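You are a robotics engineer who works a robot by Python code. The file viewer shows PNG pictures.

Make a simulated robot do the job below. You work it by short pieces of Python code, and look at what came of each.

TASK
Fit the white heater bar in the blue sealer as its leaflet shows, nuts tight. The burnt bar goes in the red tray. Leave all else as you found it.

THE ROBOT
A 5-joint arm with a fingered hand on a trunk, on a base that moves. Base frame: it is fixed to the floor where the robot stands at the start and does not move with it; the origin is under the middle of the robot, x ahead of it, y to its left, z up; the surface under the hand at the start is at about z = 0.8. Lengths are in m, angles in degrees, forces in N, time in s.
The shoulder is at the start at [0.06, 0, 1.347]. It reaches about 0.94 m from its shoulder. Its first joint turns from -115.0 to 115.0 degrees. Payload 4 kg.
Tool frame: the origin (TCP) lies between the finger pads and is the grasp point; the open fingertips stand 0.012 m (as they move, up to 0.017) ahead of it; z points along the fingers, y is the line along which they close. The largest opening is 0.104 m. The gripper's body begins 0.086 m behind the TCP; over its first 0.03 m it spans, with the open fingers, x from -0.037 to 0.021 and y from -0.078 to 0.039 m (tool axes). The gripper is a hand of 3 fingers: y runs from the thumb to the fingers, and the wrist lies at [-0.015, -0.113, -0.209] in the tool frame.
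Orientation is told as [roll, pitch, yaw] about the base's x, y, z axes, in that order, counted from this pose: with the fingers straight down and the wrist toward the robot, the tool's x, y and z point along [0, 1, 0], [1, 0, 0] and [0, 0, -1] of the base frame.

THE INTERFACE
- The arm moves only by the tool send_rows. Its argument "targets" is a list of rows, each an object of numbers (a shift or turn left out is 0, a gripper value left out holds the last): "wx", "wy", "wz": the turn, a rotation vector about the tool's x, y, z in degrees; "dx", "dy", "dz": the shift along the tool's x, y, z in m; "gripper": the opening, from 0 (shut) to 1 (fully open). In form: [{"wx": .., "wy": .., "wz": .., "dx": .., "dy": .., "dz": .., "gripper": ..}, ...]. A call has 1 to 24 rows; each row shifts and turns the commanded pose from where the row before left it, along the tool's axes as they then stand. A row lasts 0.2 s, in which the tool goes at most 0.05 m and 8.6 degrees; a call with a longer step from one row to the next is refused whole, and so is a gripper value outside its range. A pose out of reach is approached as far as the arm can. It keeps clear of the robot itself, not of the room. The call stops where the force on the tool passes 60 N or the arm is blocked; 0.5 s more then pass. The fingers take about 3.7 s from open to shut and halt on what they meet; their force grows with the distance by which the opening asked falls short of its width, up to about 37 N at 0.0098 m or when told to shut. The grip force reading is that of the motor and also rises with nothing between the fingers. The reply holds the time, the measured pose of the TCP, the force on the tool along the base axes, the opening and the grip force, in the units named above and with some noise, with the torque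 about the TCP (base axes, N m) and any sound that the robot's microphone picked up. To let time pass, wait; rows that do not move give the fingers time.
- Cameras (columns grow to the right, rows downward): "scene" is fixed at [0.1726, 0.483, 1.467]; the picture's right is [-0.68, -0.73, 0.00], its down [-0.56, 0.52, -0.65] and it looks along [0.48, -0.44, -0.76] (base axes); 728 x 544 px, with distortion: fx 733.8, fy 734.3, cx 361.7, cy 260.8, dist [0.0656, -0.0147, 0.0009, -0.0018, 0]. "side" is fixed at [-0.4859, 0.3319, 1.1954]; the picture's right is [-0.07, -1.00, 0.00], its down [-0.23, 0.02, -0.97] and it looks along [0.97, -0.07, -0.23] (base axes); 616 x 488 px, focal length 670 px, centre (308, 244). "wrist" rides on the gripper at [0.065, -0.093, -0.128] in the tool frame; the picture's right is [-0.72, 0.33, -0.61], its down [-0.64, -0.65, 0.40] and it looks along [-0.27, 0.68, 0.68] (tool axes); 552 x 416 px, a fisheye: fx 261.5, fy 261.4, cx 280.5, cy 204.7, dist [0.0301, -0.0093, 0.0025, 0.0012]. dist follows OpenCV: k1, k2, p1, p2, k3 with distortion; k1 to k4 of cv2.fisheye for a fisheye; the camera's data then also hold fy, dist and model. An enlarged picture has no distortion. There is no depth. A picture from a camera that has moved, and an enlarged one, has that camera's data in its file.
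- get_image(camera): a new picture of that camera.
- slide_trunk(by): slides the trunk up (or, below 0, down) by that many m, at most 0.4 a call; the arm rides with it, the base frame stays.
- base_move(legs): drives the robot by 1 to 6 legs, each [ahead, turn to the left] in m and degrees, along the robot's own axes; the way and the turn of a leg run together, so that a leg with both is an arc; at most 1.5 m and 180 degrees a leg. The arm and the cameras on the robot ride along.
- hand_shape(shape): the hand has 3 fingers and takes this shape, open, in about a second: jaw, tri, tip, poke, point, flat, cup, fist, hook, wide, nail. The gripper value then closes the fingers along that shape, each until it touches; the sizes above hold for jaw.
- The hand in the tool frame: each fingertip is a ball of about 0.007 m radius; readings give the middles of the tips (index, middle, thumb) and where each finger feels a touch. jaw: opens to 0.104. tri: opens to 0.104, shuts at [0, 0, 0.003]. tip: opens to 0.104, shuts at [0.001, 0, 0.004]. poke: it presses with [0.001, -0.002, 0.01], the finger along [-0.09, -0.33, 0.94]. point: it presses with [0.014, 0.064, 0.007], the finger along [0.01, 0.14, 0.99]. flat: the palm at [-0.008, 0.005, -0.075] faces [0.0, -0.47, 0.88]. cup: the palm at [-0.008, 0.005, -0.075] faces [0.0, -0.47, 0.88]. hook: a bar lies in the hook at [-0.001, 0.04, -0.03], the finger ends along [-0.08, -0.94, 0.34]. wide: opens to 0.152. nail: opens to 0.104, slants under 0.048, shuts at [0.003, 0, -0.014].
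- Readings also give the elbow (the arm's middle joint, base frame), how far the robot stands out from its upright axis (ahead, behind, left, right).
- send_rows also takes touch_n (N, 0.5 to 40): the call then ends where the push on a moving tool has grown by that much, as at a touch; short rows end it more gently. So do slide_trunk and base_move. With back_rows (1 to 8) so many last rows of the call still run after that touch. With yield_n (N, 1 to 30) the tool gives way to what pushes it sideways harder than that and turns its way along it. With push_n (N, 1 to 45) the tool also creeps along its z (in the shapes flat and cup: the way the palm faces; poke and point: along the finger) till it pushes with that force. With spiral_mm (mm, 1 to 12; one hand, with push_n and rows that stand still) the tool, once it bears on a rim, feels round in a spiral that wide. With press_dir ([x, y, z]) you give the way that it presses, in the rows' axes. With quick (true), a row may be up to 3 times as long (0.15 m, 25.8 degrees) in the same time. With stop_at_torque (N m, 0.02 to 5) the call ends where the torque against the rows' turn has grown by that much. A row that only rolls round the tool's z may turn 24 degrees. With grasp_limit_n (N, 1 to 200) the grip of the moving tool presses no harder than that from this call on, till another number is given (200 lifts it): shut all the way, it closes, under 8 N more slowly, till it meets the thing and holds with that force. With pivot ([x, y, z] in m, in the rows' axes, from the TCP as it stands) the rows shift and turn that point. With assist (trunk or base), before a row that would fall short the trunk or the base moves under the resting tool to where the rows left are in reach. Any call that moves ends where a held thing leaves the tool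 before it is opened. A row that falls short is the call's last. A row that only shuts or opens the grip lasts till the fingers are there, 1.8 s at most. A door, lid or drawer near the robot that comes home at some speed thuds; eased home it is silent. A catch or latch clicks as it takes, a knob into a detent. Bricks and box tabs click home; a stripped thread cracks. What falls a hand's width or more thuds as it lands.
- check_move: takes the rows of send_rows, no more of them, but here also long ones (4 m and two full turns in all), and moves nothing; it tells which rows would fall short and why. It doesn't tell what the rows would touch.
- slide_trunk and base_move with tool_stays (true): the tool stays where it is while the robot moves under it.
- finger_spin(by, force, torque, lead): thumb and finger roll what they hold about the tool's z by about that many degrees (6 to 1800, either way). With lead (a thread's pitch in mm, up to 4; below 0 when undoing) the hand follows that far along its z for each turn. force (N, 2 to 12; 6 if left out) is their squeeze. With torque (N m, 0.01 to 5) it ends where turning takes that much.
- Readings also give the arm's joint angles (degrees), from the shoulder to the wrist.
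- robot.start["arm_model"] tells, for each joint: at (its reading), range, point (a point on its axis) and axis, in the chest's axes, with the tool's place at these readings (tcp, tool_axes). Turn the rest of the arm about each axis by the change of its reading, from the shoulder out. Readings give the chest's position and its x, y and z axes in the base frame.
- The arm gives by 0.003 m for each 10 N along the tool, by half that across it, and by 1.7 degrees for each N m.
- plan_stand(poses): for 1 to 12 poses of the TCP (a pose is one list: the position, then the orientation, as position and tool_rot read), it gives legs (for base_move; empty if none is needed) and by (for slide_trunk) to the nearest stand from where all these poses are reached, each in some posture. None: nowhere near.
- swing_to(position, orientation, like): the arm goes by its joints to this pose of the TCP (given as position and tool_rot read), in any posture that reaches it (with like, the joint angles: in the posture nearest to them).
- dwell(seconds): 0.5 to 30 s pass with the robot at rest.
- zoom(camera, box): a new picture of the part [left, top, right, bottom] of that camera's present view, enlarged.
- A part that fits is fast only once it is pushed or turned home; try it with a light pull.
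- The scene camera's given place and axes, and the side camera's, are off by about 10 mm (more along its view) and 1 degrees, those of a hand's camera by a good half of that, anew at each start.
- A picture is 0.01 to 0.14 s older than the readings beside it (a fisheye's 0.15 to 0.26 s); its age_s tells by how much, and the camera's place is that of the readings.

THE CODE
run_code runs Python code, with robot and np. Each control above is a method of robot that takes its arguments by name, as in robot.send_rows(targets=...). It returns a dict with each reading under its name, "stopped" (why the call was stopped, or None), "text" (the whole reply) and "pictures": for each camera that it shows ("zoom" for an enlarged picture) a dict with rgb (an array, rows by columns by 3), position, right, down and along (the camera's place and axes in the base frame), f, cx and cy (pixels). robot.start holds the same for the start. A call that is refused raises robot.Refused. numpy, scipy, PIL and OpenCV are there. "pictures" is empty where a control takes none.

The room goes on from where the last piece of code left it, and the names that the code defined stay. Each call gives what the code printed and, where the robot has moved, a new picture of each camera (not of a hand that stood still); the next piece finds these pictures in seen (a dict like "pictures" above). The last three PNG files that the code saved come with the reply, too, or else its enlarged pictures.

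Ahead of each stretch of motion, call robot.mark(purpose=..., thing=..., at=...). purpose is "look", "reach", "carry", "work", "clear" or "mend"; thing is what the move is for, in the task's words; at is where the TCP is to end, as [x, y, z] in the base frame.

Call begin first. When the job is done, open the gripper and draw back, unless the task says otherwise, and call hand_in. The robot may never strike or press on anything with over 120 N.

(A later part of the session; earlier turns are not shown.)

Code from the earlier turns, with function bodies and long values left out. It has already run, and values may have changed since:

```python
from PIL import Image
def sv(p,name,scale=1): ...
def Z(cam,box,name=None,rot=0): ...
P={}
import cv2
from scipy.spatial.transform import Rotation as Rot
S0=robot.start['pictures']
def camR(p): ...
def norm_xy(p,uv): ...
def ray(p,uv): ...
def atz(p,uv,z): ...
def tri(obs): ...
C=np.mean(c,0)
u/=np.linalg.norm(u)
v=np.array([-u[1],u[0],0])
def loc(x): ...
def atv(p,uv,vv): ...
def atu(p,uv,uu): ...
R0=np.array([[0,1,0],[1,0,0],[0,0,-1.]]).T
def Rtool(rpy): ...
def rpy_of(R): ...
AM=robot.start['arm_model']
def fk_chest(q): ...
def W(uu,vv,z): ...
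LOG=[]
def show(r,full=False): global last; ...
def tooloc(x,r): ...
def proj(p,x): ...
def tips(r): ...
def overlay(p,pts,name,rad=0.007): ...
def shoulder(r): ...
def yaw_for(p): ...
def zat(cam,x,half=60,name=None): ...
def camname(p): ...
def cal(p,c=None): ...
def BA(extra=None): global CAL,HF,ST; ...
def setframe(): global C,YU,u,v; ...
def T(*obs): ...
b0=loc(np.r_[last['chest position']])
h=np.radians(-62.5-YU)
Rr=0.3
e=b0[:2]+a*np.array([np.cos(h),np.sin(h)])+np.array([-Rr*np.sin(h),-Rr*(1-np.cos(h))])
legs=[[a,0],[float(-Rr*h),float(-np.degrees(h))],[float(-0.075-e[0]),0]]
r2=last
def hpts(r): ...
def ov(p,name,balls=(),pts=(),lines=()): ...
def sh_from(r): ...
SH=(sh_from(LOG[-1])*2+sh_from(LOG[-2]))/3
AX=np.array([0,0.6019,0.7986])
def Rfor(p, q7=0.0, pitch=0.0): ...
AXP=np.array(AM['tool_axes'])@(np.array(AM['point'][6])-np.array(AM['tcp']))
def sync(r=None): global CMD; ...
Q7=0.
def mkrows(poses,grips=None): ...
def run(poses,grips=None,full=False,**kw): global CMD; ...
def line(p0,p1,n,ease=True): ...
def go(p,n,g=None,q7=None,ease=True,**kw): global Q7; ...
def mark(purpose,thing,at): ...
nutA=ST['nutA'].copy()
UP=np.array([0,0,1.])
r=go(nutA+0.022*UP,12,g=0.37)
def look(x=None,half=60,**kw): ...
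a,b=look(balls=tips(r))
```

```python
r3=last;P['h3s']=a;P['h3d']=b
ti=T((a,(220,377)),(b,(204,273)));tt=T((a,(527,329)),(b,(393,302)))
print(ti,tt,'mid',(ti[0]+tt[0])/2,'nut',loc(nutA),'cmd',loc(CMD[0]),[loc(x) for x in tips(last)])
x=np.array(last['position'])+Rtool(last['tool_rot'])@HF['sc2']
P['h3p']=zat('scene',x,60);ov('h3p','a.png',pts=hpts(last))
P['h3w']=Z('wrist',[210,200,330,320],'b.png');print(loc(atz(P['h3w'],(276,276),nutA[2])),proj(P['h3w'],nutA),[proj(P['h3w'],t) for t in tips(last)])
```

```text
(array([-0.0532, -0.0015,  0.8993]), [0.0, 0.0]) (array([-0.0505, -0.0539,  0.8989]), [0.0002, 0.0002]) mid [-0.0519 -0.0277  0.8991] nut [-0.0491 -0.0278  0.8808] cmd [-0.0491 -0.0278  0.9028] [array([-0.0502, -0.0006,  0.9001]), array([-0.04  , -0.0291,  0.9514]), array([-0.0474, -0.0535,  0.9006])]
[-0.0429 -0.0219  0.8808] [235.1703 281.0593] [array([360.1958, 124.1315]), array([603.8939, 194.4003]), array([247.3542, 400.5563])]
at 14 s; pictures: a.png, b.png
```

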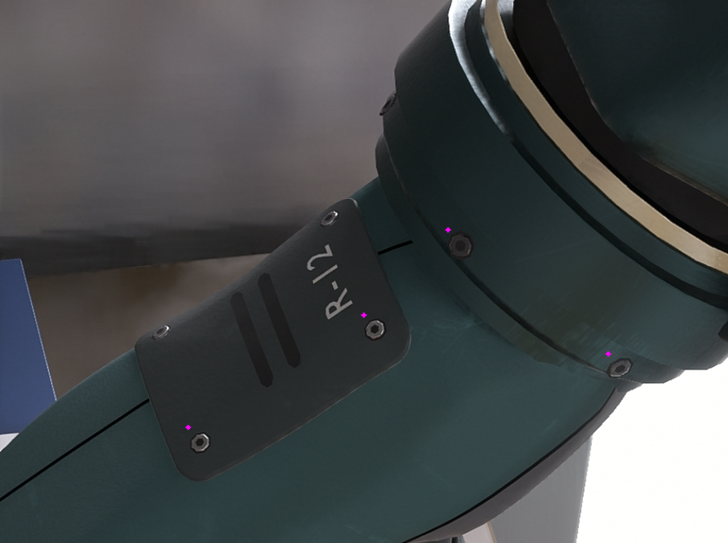

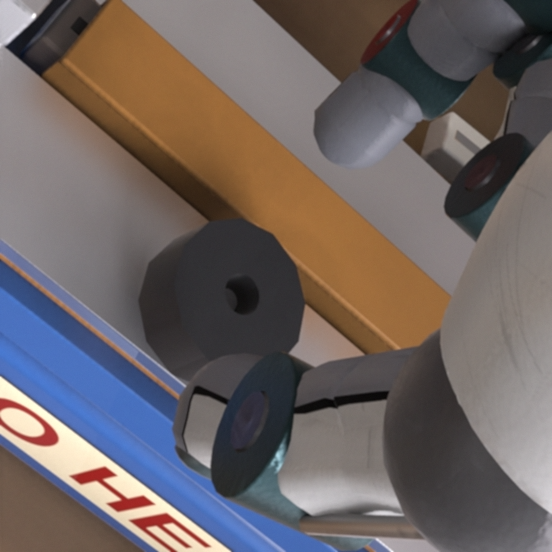

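```python
OFF=-0.0028*u+0.0008*v-0.0002*UP   # seen = commanded + OFF
gA=nutA-OFF+0.0007*v; gA[2]=0.8820
r=go(gA,6,touch_n=4)
a,b=look(nutA)
```

```text
t 15.9 stop None loc [-0.0463 -0.0268  0.8835] rot [-0.1, -0.2, 58.1] F [-0.4, -1.2, 2.3] T [0.02, -0.02, 0.02] open 0.0368 gf 0.1
   err mm [0.  1.1 1.5] deg [-0.1  -0.2  -0.17]
   tips [[0.0, 0.0257, 0.0038], [-0.0089, -0.0031, -0.0475], [-0.0005, -0.0272, 0.0033]] {'touch': [[0.0029, 0.0276, 0.0121], None, None], "joints allow a turn about the tool's z of": [0.0, 0.0]}
at 16 s; pictures: scene, wrist, side, a.png, b.png
```

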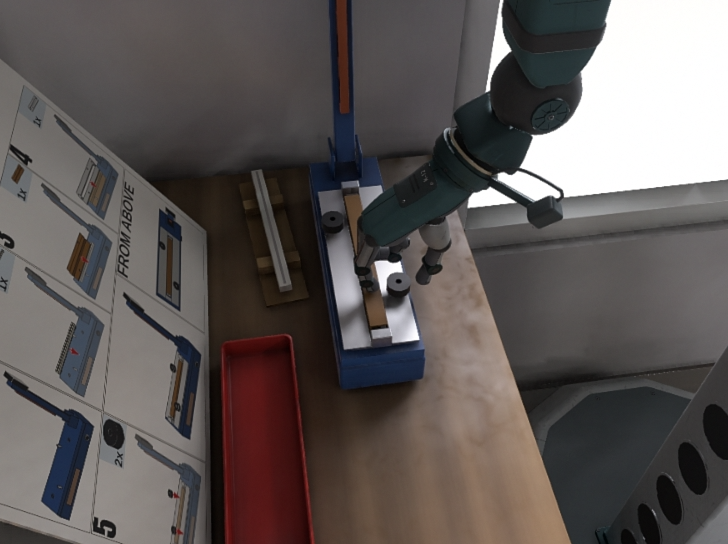

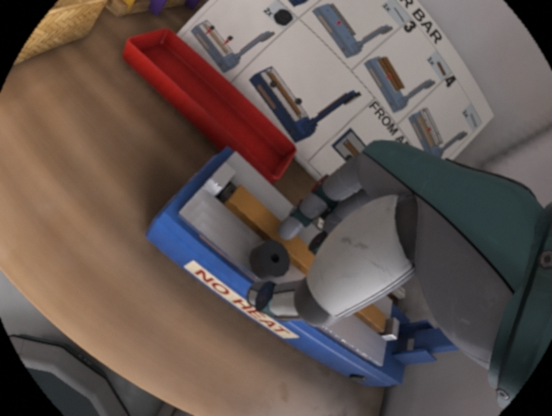

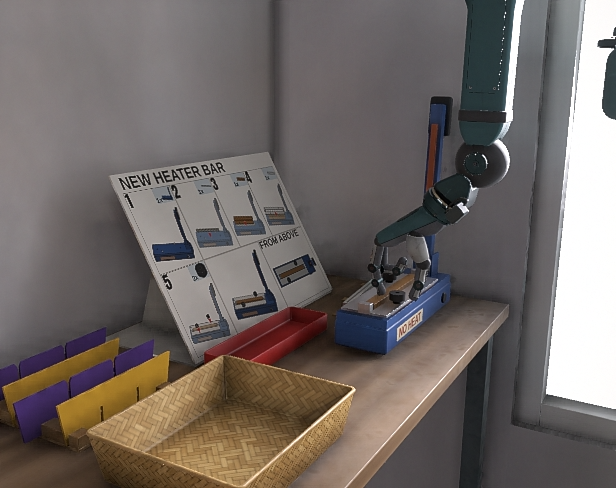

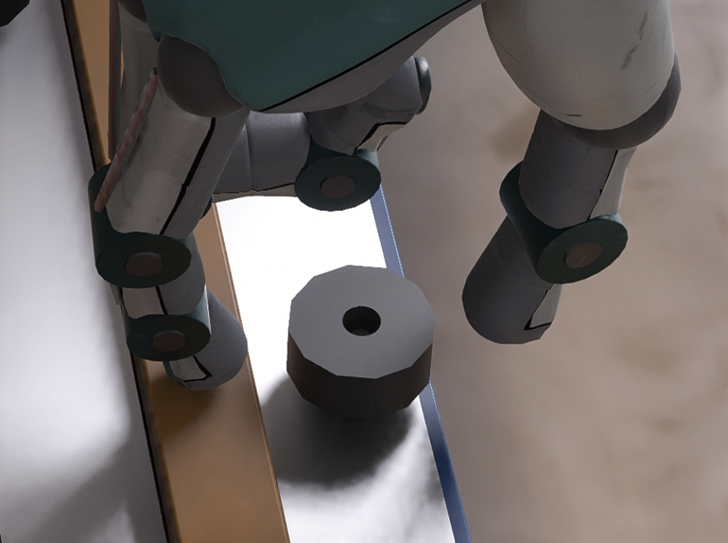

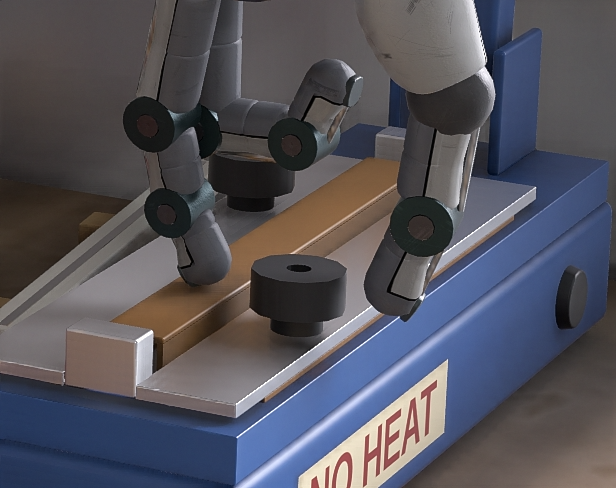

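```python
r4=last;P['h4s']=a;P['h4d']=b
ti=T((a,(205,347)),(b,(204,259)));tt=T((a,(505,302)),(b,(391,290)))
print(ti,tt,'mid',(ti[0]+tt[0])/2,'nut',T((a,(362,321)),(b,(299,268))))
print('ridge nR',T(('s2',(406,349)),('d2',(257,298))),'fR',T(('s1',(362,188)),('d2',(525,122))),'fL',T(('s1',(279,196)),('d2',(464,113))))
print('thumb joint',T((a,(583,254)),(b,(420,228))),T(('h3s',(607,276)),('h3d',(423,238))))
P['h4w']=Z('wrist',[220,200,330,310],'a.png')
```

```text
(array([-0.0497, -0.0008,  0.8793]), [0.0001, 0.0001]) (array([-0.0474, -0.0531,  0.8787]), [0.0002, 0.0002]) mid [-0.0486 -0.0269  0.879 ] nut (array([-0.0496, -0.0279,  0.8811]), [0.0, 0.0])
ridge nR (array([-0.094 , -0.009 ,  0.8712]), [0.0003, 0.0003]) fR (array([ 0.094 , -0.0094,  0.8704]), [0.0002, 0.0002]) fL (array([0.0934, 0.0088, 0.8708]), [0.0002, 0.0002])
thumb joint (array([-0.0559, -0.0633,  0.8995]), [0.0001, 0.0001]) (array([-0.0585, -0.0642,  0.9197]), [0.0001, 0.0001])
at 16 s; pictures: a.png
```

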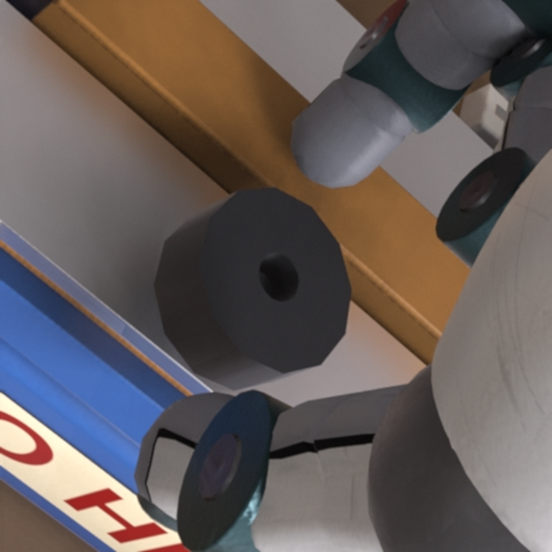

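```python
mark('work','near nut',nutA)
gA=CMD[0]-0.0008*u-0.0007*v+0.0008*UP
r=go(gA,2,g=0.30)
r=show(robot.finger_spin(by=-180,force=8,lead=-1.0),True)
a,b=look(nutA)
```

```text
t 16.7 stop None loc [-0.046  -0.0283  0.8833] rot [-0.1, -0.1, 58.1] F [-0.6, 0.5, -0.1] T [-0.01, -0.06, -0.01] open 0.0271 gf 0.1
   err mm [1.1 0.3 0.5] deg [-0.1  -0.1  -0.27]
   tips [[0.0002, 0.0198, 0.0038], [-0.0083, -0.0044, -0.0489], [-0.0006, -0.0193, 0.0021]] {'touch': [[-0.0012, 0.0135, 0.0042], None, None], "joints allow a turn about the tool's z of": [0.0, 0.0]}
time_s: 18.5
position: [0.5061, 0.1196, 0.8832]
tool_rot: [-0.1, -0.1, 58.1]
contact_force: [-0.2, -0.4, -0.8]
mean force: [-0.24, -0.77, 0.14]
torque: [0.02, 0.02, 0.02]
opening: 0.0202
grasp_force: 3.6
shape: tip
fingertips: [[0.0004, 0.0194, 0.0036], [-0.008, -0.004, -0.0547], [-0.0001, -0.0173, 0.0036]]
touch: [[-0.0007, 0.0149, 0.0046], -, [0.0013, -0.0113, 0.003]]
joint angles: [-91.5, 66.9, 0.0, 112.5, 0.0, -36.4, 0.0]
elbow: [0.4388, -0.0184, 1.4445]
trunk travel left (down, up): [-0.86, 0.13]
robot x, y, heading: [0.2155, -0.2653, -33.4]
stands out: [0.286, 0.286, 0.526, 0.326]
chest position: [0.2148, -0.2646, 1.3473]
chest axes: [[0.8366, -0.5479, 0.0], [0.5479, 0.8366, -0.0001], [0.0001, 0.0001, 1.0]]
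fingers rolled: 0.0
strokes: 0
stopped: the wrist has no room to roll
at 19 s; pictures: scene, wrist, side, a.png, b.png
```

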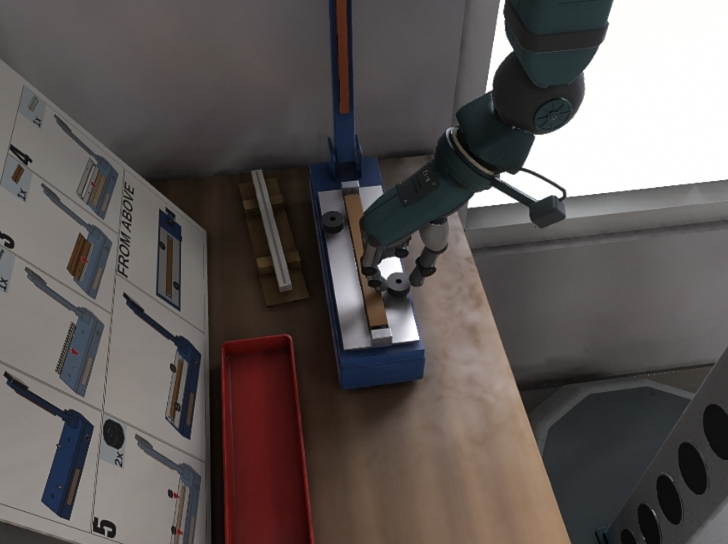

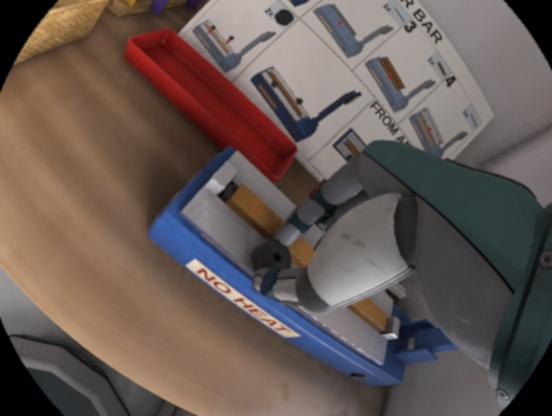

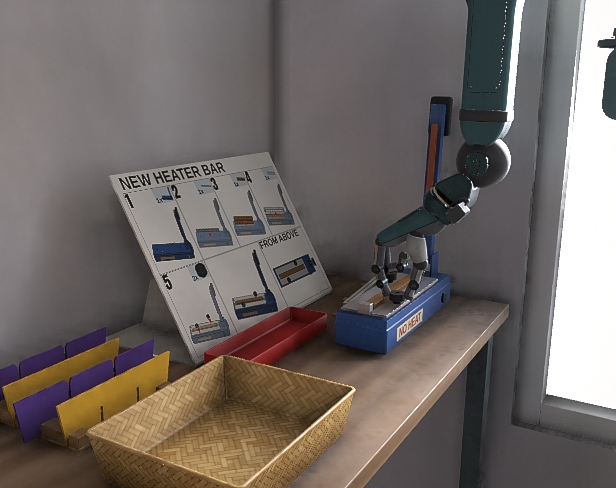

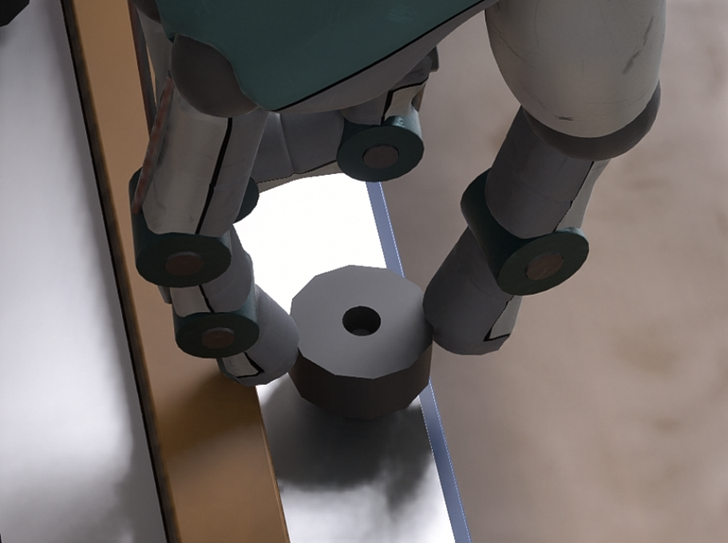

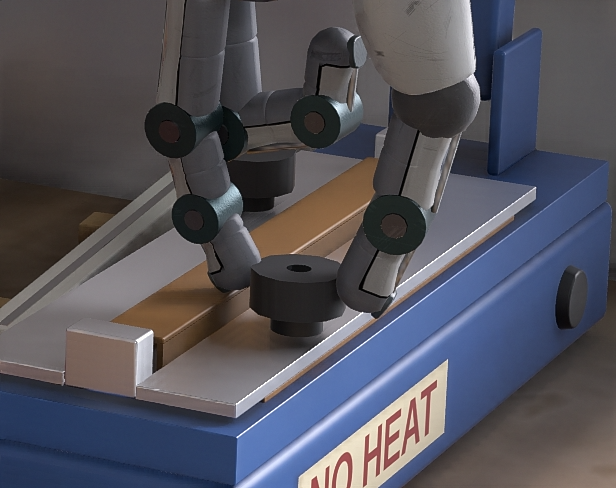

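```python
try:
    r=show(robot.finger_spin(by=-60,force=8),True)
except robot.Refused as e: print('refused',e)
a,b=look(nutA)
```

```text
time_s: 25.4
position: [0.5061, 0.1213, 0.8832]
tool_rot: [-0.1, -0.1, 58.1]
contact_force: [0.3, 0.0, 0.1]
torque: [0.0, 0.0, 0.03]
opening: 0.0301
grasp_force: 0.1
shape: tip
fingertips: [[-0.0007, 0.0233, 0.0041], [-0.0082, -0.0029, -0.0477], [-0.0002, -0.0219, 0.0032]]
joint angles: [-91.4, 66.9, 0.0, 112.5, 0.0, -36.4, 0.0]
elbow: [0.436, -0.021, 1.4461]
trunk travel left (down, up): [-0.86, 0.13]
robot x, y, heading: [0.2155, -0.2653, -33.4]
stands out: [0.286, 0.286, 0.53, 0.326]
chest position: [0.2149, -0.2645, 1.3473]
chest axes: [[0.8365, -0.548, 0.0], [0.548, 0.8365, -0.0003], [0.0001, 0.0002, 1.0]]
fingers rolled: -60.0
strokes: 3
at 25 s; pictures: scene, wrist, side, a.png, b.png
```

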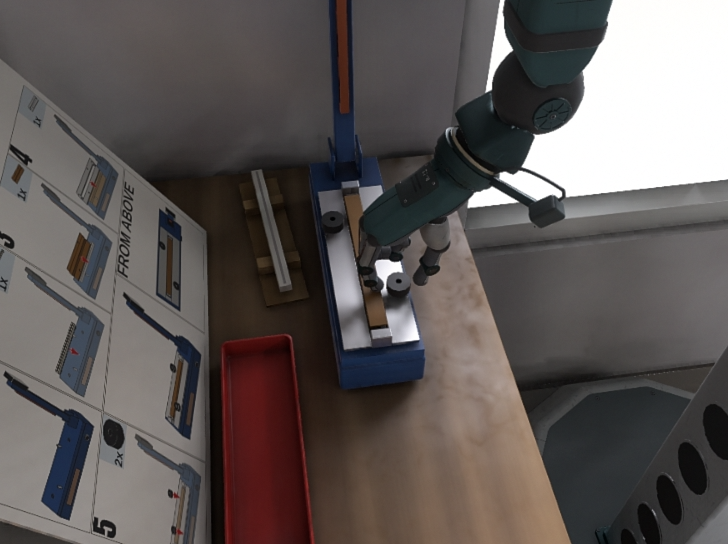

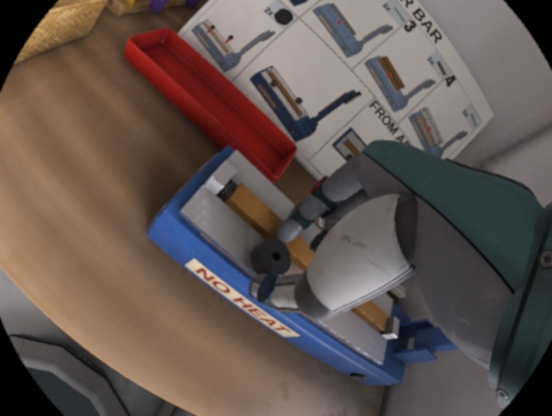

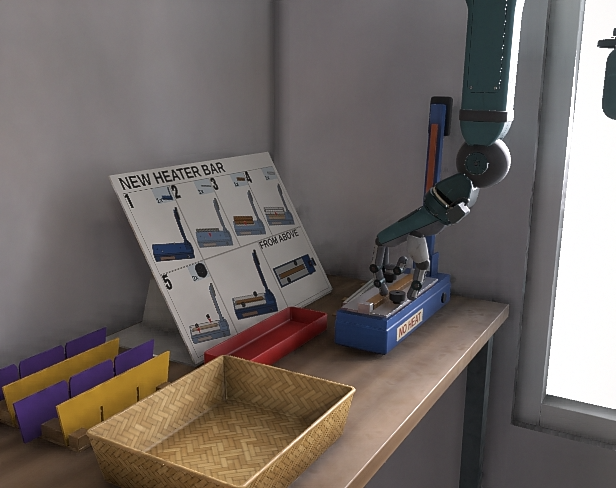

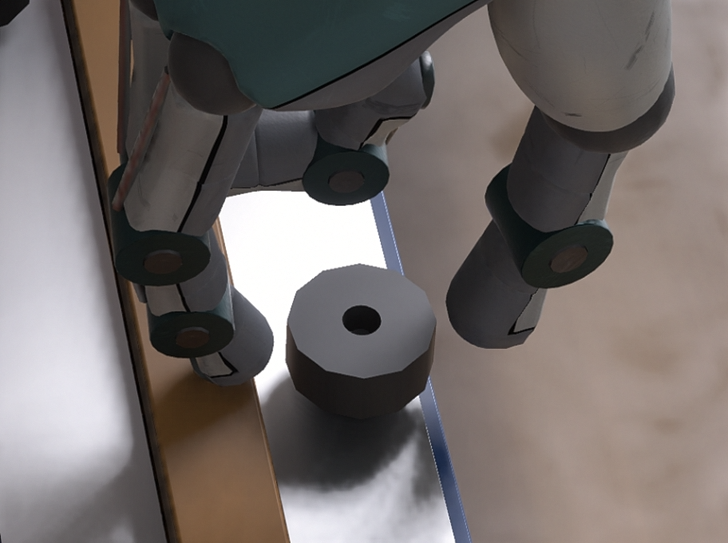

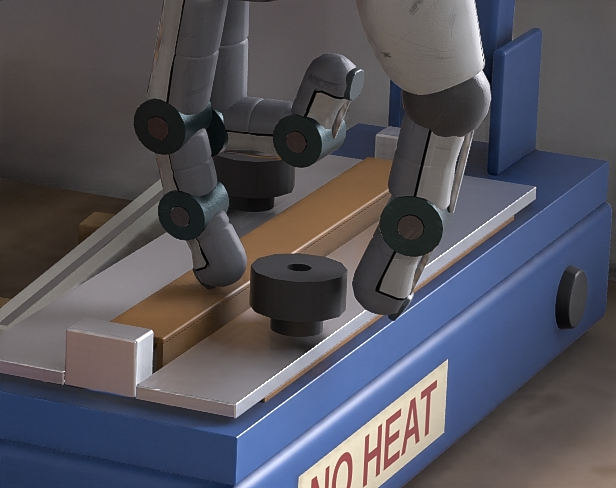

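```python
from scipy.ndimage import map_coordinates,gaussian_filter
from scipy.optimize import minimize
def projN(p,X):
    c=(np.asarray(X)-p['position'])@camR(p);return np.stack([p['f']*c[...,0]/c[...,2]+p['cx'],p['f']*c[...,1]/c[...,2]+p['cy']],-1)
def samp(g,q): return map_coordinates(g,[q[...,1],q[...,0]],order=1,mode='nearest')
def gray(p,s=0.8): return gaussian_filter(p['rgb'].astype(float).mean(2),s)
def ring(x,r,th): return x+np.multiply.outer(r*np.cos(th),u)+np.multiply.outer(r*np.sin(th),v)
def findhole(p,x,rng=25):
    p=cal(p);g=np.log(gray(p)+8);th=np.linspace(0,2*np.pi,40,endpoint=False)
    qi=projN(p,ring(x,.0023,th));qo=projN(p,ring(x,.0044,th));q2=projN(p,ring(x,.009,th));q0=projN(p,x)
    def sc(d):
        o=samp(g,qo+d);return np.mean(np.minimum(o-samp(g,qi+d),1.0))-np.std(o)-np.mean(abs(samp(g,q2+d)-o))
    best=max(((sc(np.array([i,j])),i,j) for i in range(-rng,rng+1,2) for j in range(-rng,rng+1,2)))
    qi=projN(p,ring(x,.0029,th));qo=projN(p,ring(x,.0037,th))
    d0=np.array(best[1:],float)
    s=minimize(lambda d:-np.mean(samp(g,qo+d)-samp(g,qi+d)),d0,method='Nelder-Mead',options=dict(initial_simplex=[d0,d0+[1,0],d0+[0,1]]))
    return q0+s.x
def nutangle(p,x):
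    p=cal(p);g=np.log(gray(p)+8);th=np.linspace(0,2*np.pi,240,endpoint=False);best=(0,)
    for R in (.0128,.0130,.0132):
      for a0 in np.arange(0,30,0.5):
        rr=R*np.cos(np.pi/12)/np.cos((th-np.radians(a0))%(np.pi/6)-np.pi/12)
        s=np.mean(np.minimum(abs(samp(g,projN(p,ring(x,rr+.0002,th)))-samp(g,projN(p,ring(x,rr-.0002,th)))),.4))
        best=max(best,(s,a0,R))
    return best[1]
def nutpose(a,b,x,rng=25):
    qa=findhole(a,x,rng);qb=findhole(b,x,rng);X,e=tri([(cal(a),qa),(cal(b),qb)])
    ang=nutangle(a,atz(cal(a),qa,X[2]));print('nut',np.round(loc(X)*1000,2),e,'ang',ang,qa,qb);return X
n0=nutpose(P['h4s'],P['h4d'],nutA);n=nutpose(a,b,nutA)
r=show(robot.finger_spin(by=-360,force=8));print(r['fingers rolled'],r['strokes'])
a,b=look(nutA);n=nutpose(a,b,n)
```

```text
nut [-49.53 -27.67 881.14] [0.0001, 0.0001] ang 29.5 [361.0864 320.6016] [298.1941 267.8137]
nut [-49.5  -27.68 881.33] [0.0001, 0.0001] ang 20.5 [361.2029 319.7365] [298.3112 267.1216]
t 48.6 stop None loc [-0.0469 -0.0274  0.8834] rot [0.1, 0.1, 58.3] F [0.6, -0.4, 0.4] T [0.01, 0.02, 0.01] open 0.0314 gf 0.0
-359.0 10
nut [-49.47 -27.7  882.76] [0.0, 0.0] ang 23.5 [361.5471 314.3465] [298.6713 261.9397]
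at 49 s; pictures: scene, wrist, side, a.png, b.png
```

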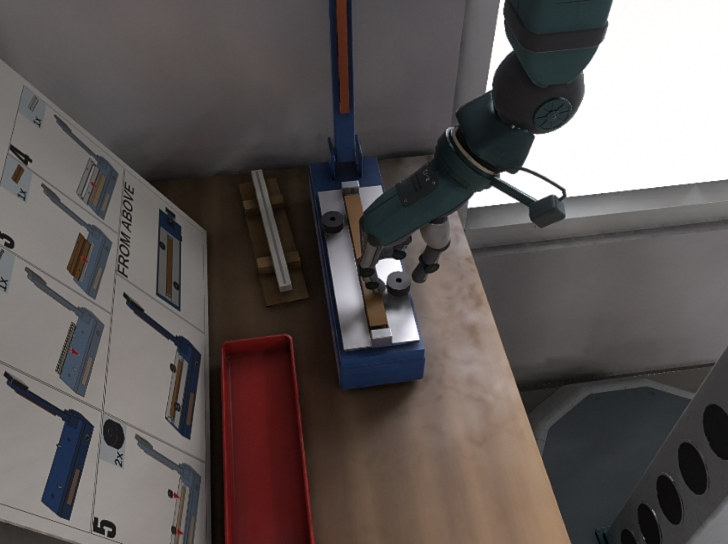

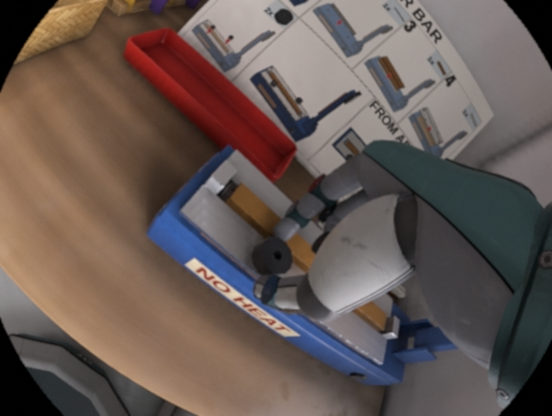

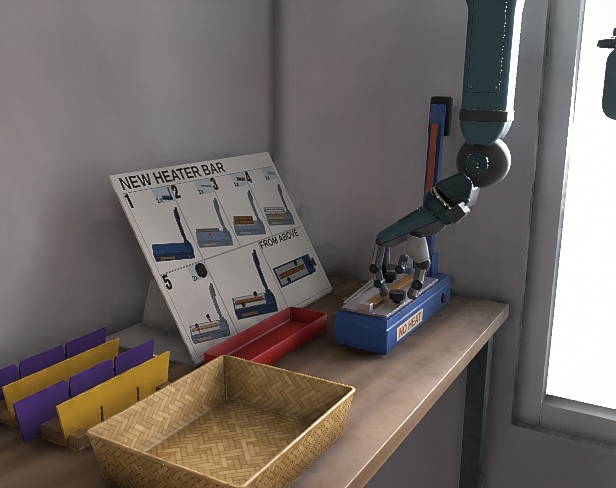

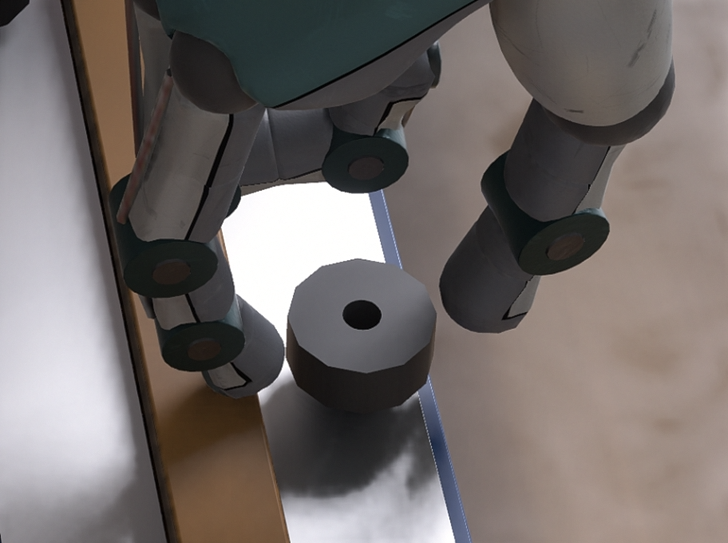

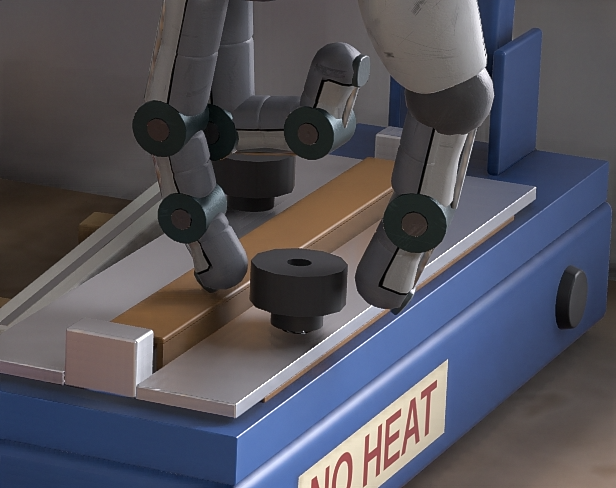

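```python
r=show(robot.finger_spin(by=-720,force=6,lead=-1.5));print(r['fingers rolled'],r['strokes'])
if r['strokes']==0:
    r=show(robot.finger_spin(by=-430,force=6));print(r['fingers rolled'],r['strokes'])
a,b=look(nutA);n=nutpose(a,b,n)
Z('scene',[45,440,90,480],'c.png',-90)
```

```text
t 50.4 stop the wrist has no room to roll loc [-0.0469 -0.027   0.8833] rot [0.1, 0.0, 58.3] F [0.9, 1.3, 0.9] T [0.01, -0.05, 0.05] open 0.0232 gf 6.5
0.0 0
t 74.8 stop None loc [-0.0468 -0.0273  0.8834] rot [0.1, 0.1, 58.3] F [-0.5, 1.2, 0.2] T [0.01, -0.01, -0.01] open 0.032 gf 0.0
-432.0 12
nut [-49.02 -27.81 884.07] [0.0, 0.0] ang 10.0 [361.9018 307.4155] [299.9845 256.7829]
at 75 s; pictures: scene, wrist, side, a.png, b.png, c.png
```

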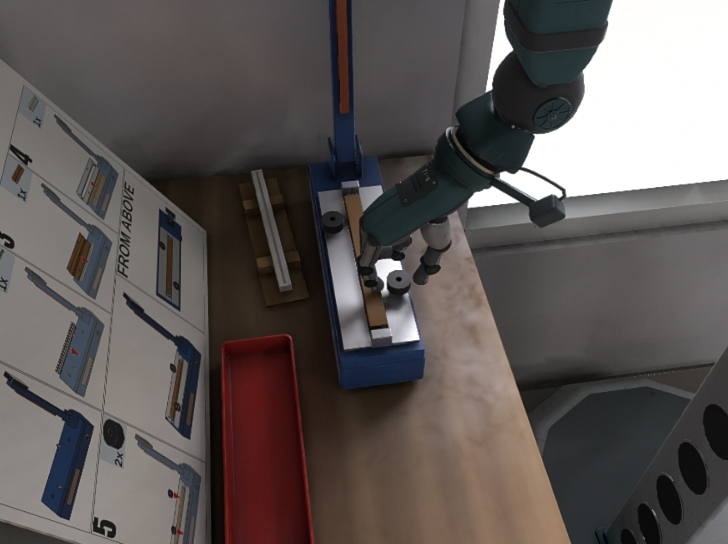

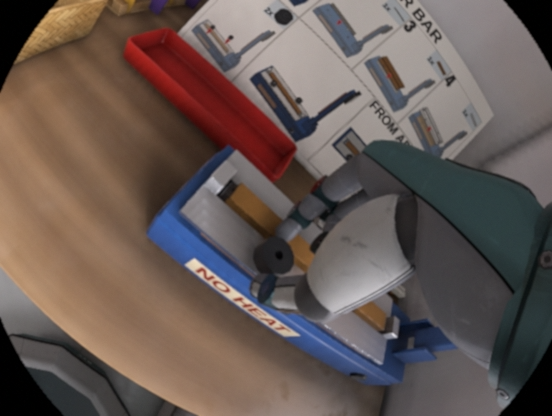

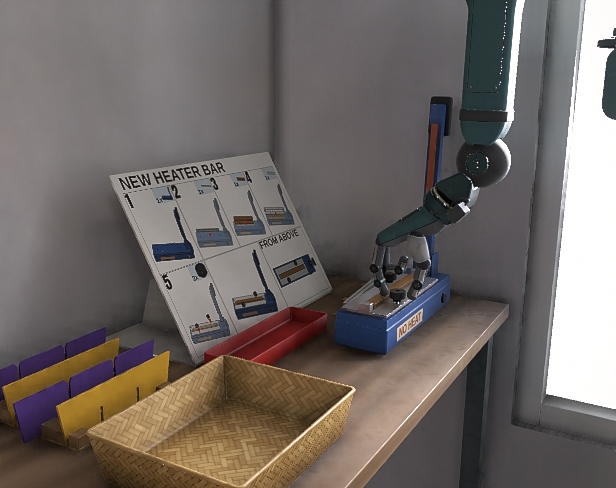

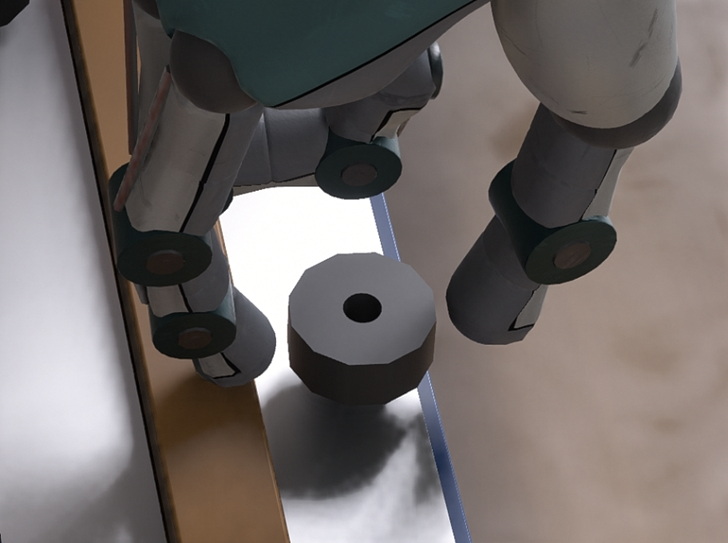

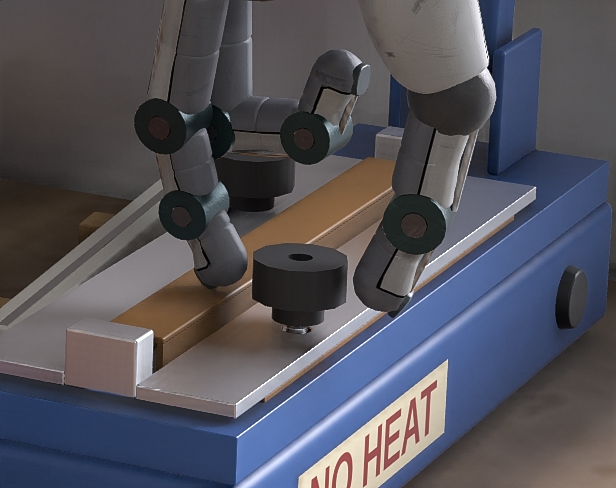

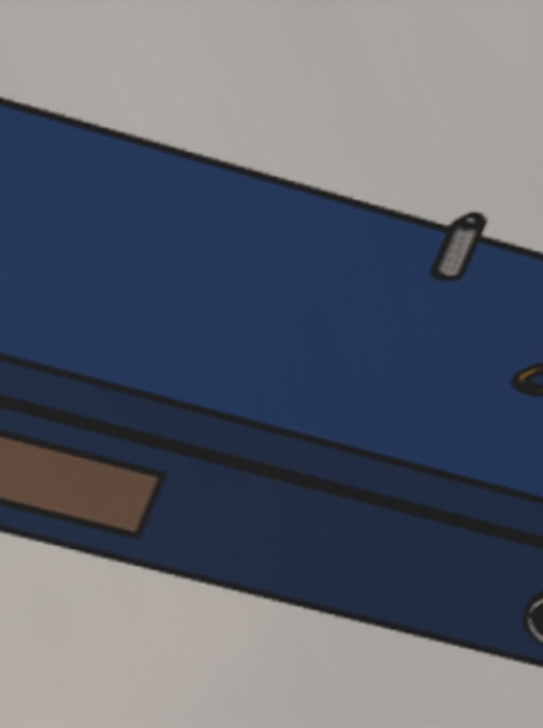

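```python
def grip(g,**kw): return run([CMD],[g],**kw)
parkA=W(-0.175,-0.045,0.8158)
mark('carry','near nut',parkA)
r=grip(0.0,grasp_limit_n=8)
a,b=look(nutA);n=nutpose(a,b,n)
gA=CMD[0].copy()
r=go(gA+0.016*UP,4,touch_n=3,ease=False)
a,b=look(nutA);n2=nutpose(a,b,n+(np.array(r['position'])[2]-0.8833)*UP)
```

```text
t 76.1 stop None loc [-0.0469 -0.027   0.8835] rot [0.1, 0.0, 58.3] F [1.1, 1.1, 0.1] T [0.03, 0.01, -0.05] open 0.0211 gf 8.2
   err mm [0.3 1.6 0.7] deg [ 0.1   0.   -0.07]
   tips [[0.0001, 0.0168, 0.0042], [-0.0084, -0.0036, -0.0525], [-0.0002, -0.0172, 0.0031]] {'mean force': [0.33, 0.51, 0.06], 'touch': [[0.0004, 0.0137, 0.0044], None, [0.0001, -0.012, 0.0033]], "joints allow a turn about the tool's z of": [0.0, 0.0]}
nut [-49.47 -28.22 884.18] [0.0, 0.0] ang 11.5 [364.8879 308.6211] [300.6967 257.1007]
t 77.4 stop None loc [-0.0474 -0.0286  0.8994] rot [0.1, 0.1, 58.3] F [0.1, -0.2, -0.1] T [-0.01, 0.01, 0.02] open 0.0203 gf 8.3
   err mm [-0.3  0.   0.6] deg [ 0.1   0.1  -0.07]
   tips [[0.0015, 0.017, 0.0038], [-0.0096, -0.0035, -0.0577], [-0.0002, -0.0172, 0.0031]] {'touch': [[0.0, 0.0116, 0.0027], None, [0.0, -0.0118, 0.0029]], "joints allow a turn about the tool's z of": [0.0, 0.0]}
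nut [-49.84 -30.22 899.59] [0.0, 0.0] ang 19.0 [380.405  250.2244] [309.6291 202.5633]
at 77 s; pictures: scene, wrist, side, a.png, b.png
```

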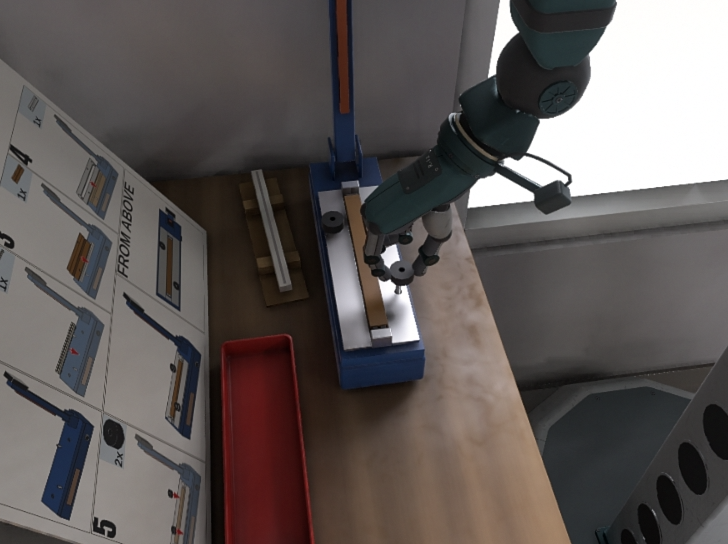

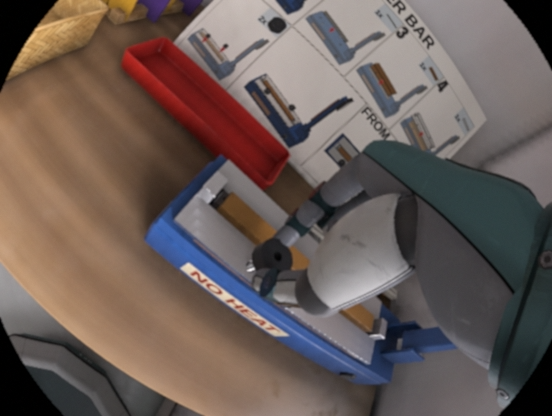

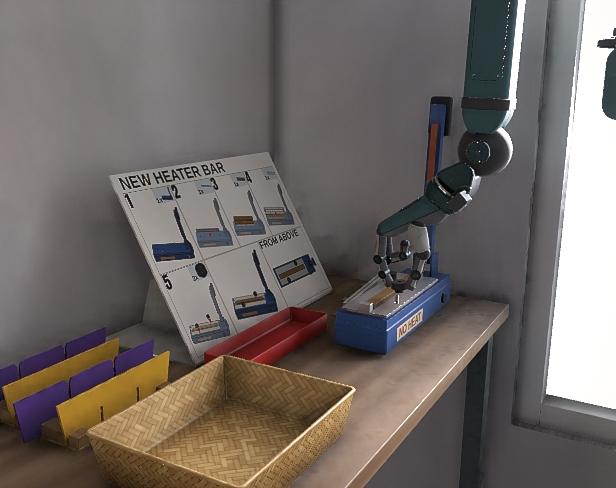

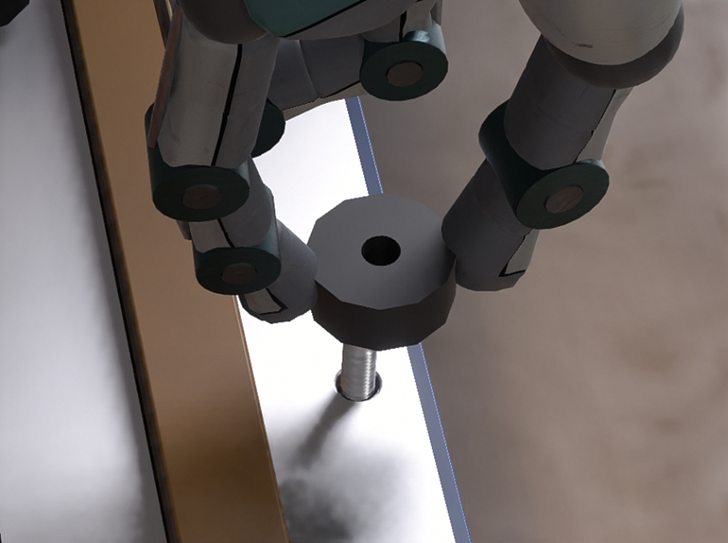

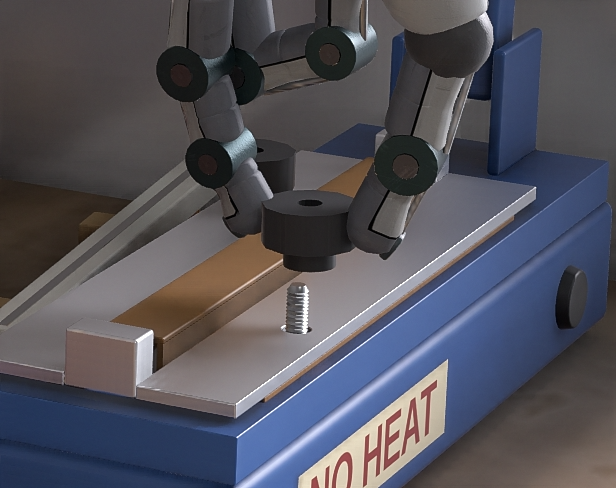

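```python
P['stA_s']=a;P['stA_d']=b
def curve(way,n,rad=0.03,ease=True):
    way=[np.array(w,float) for w in way];pts=[way[0]]
    for i in range(1,len(way)-1):
        A,B,Cc=way[i-1],way[i],way[i+1];la=np.linalg.norm(B-A);lc=np.linalg.norm(Cc-B)
        rr=rad[i-1] if hasattr(rad,'__len__') else rad
        s=B+(A-B)/la*min(rr,la*(1 if i==1 else .5));e=B+(Cc-B)/lc*min(rr,lc*(1 if i==len(way)-2 else .5))
        for t in np.linspace(0,1,12): pts.append((1-t)**2*s+2*t*(1-t)*B+t*t*e)
    pts.append(way[-1]);pts=np.array(pts);L=np.r_[0,np.cumsum(np.linalg.norm(np.diff(pts,axis=0),axis=1)+1e-9)]
    t=np.linspace(0,1,n+1)[1:]
    if ease: t=t*t*(3-2*t)
    return [np.array([np.interp(s*L[-1],L,pts[:,k]) for k in range(3)]) for s in t]
def via(way,n,g=None,gi=0,q7=None,rad=0.03,**kw):
    global Q7
    q1=Q7 if q7 is None else q7
    pts=curve([CMD[0]]+list(way),n,rad);t=np.clip((np.linspace(0,1,n+1)[1:]-.2)/.6,0,1);qs=Q7+(q1-Q7)*t;Q7=q1
    gs=[None]*n;gs[gi]=g
    return run([(x,Rfor(x,q)) for x,q in zip(pts,qs)],gs,**kw)
def atZ(p,z): q=np.array(p,float);q[2]=z;return q
r=via([atZ(CMD[0],0.907),atZ(parkA,0.907),parkA+0.007*UP],13,rad=[0.01,0.03])
a,b=look();n2=nutpose(a,b,CMD[0]+OFF+0.001*UP)
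print('table',T(('s3',(352,502)),('d3',(10,238))),T((S0['scene'],(438,152.5)),(seen['side'],(510,305))))
```

```text
t 80.4 stop None loc [-0.1746 -0.0446  0.8225] rot [0.1, 0.0, 73.3] F [0.6, 0.0, -0.5] T [0.0, -0.01, 0.03] open 0.0208 gf 7.9
   err mm [ 0.4  0.4 -0.3] deg [ 0.1   0.   -0.29]
   tips [[0.0015, 0.017, 0.0038], [-0.0096, -0.0035, -0.0577], [-0.0002, -0.0172, 0.0031]] {'touch': [[0.0007, 0.0128, 0.0033], None, [-0.0001, -0.0112, 0.0039]], "joints allow a turn about the tool's z of": [0.0, 0.0]}
nut [-176.77  -45.04  824.13] [0.0001, 0.0001] ang 4.0 [371.0186 342.4501] [292.7102 267.9362]
table (array([-0.0013,  0.1116,  0.8016]), [0.0001, 0.0001]) (array([ 0.2344, -0.1392,  0.7975]), [0.0003, 0.0003])
at 80 s; pictures: scene, wrist, side, a.png, b.png
```

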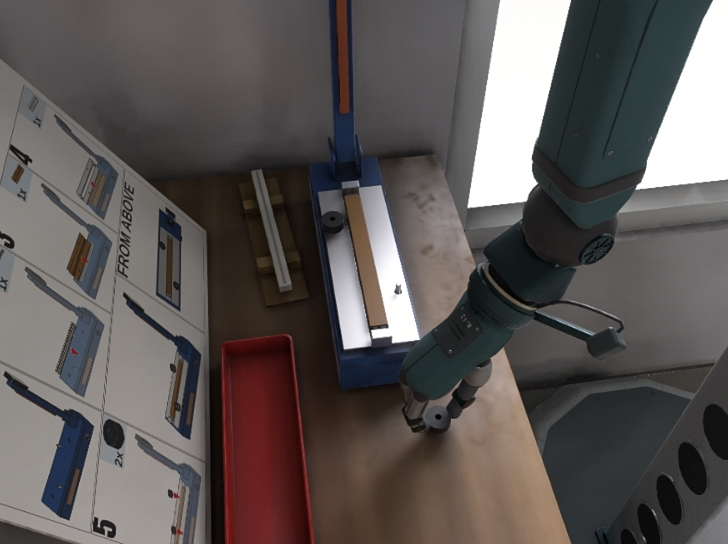

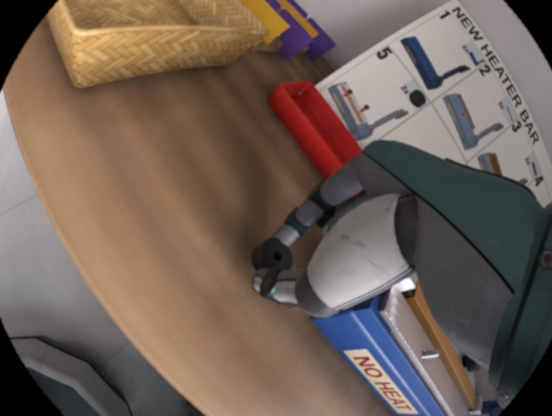

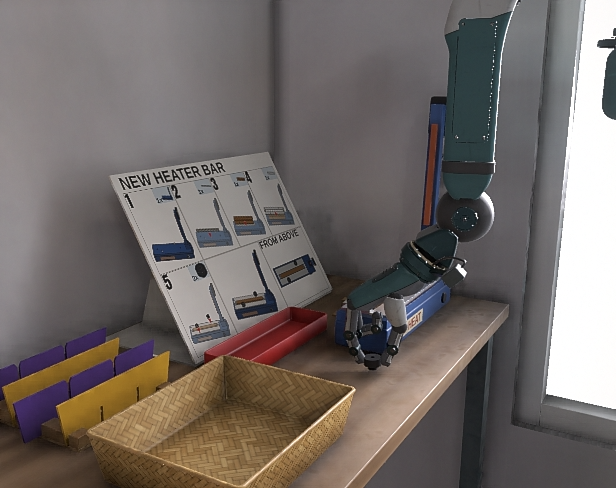

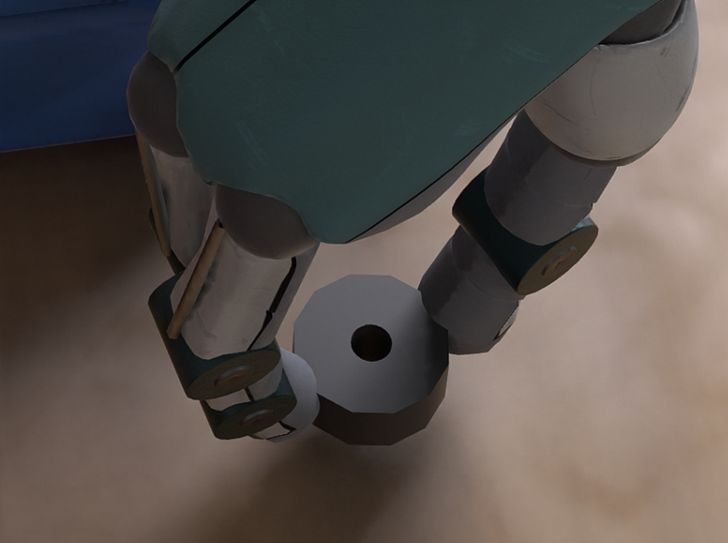

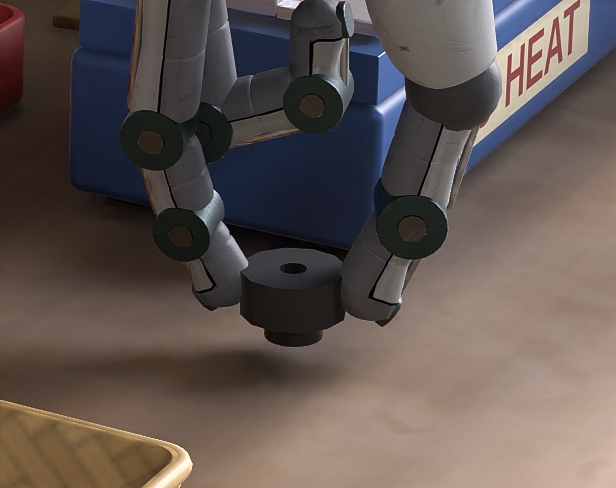

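```python
P['stA_s2']=zat('scene',nutA,60,'c.png')
r=go(parkA-0.001*UP,6,touch_n=2,ease=False)
a,b=look();n2=nutpose(a,b,CMD[0]+OFF+0.001*UP)
```

```text
t 82.2 stop stopped in row 6: the force on the tool changed by as much as was asked; the commanded pose now lies on the row's line, as far along as the tool got loc [-0.1746 -0.0428  0.8171] rot [0.1, -0.1, 73.3] F [-0.6, 0.1, 0.4] T [-0.01, 0.01, -0.03] open 0.0208 gf 7.7
   tips [[0.0001, 0.0167, 0.0038], [-0.0096, -0.0035, -0.0577], [0.0008, -0.018, 0.0026]] {'touch': [[-0.0001, 0.0115, 0.004], None, [0.0014, -0.0122, 0.003]], "joints allow a turn about the tool's z of": [0.0, 0.0], 'stopped in row 6': "the force on the tool changed by as much as was asked; the commanded pose now lies on the row's line, as far along as the tool got"}
nut [-177.28  -43.78  818.43] [0.0002, 0.0002] ang 2.0 [373.5033 345.582 ] [297.9881 272.2244]
at 82 s; pictures: scene, wrist, side, c.png, a.png, b.png
```

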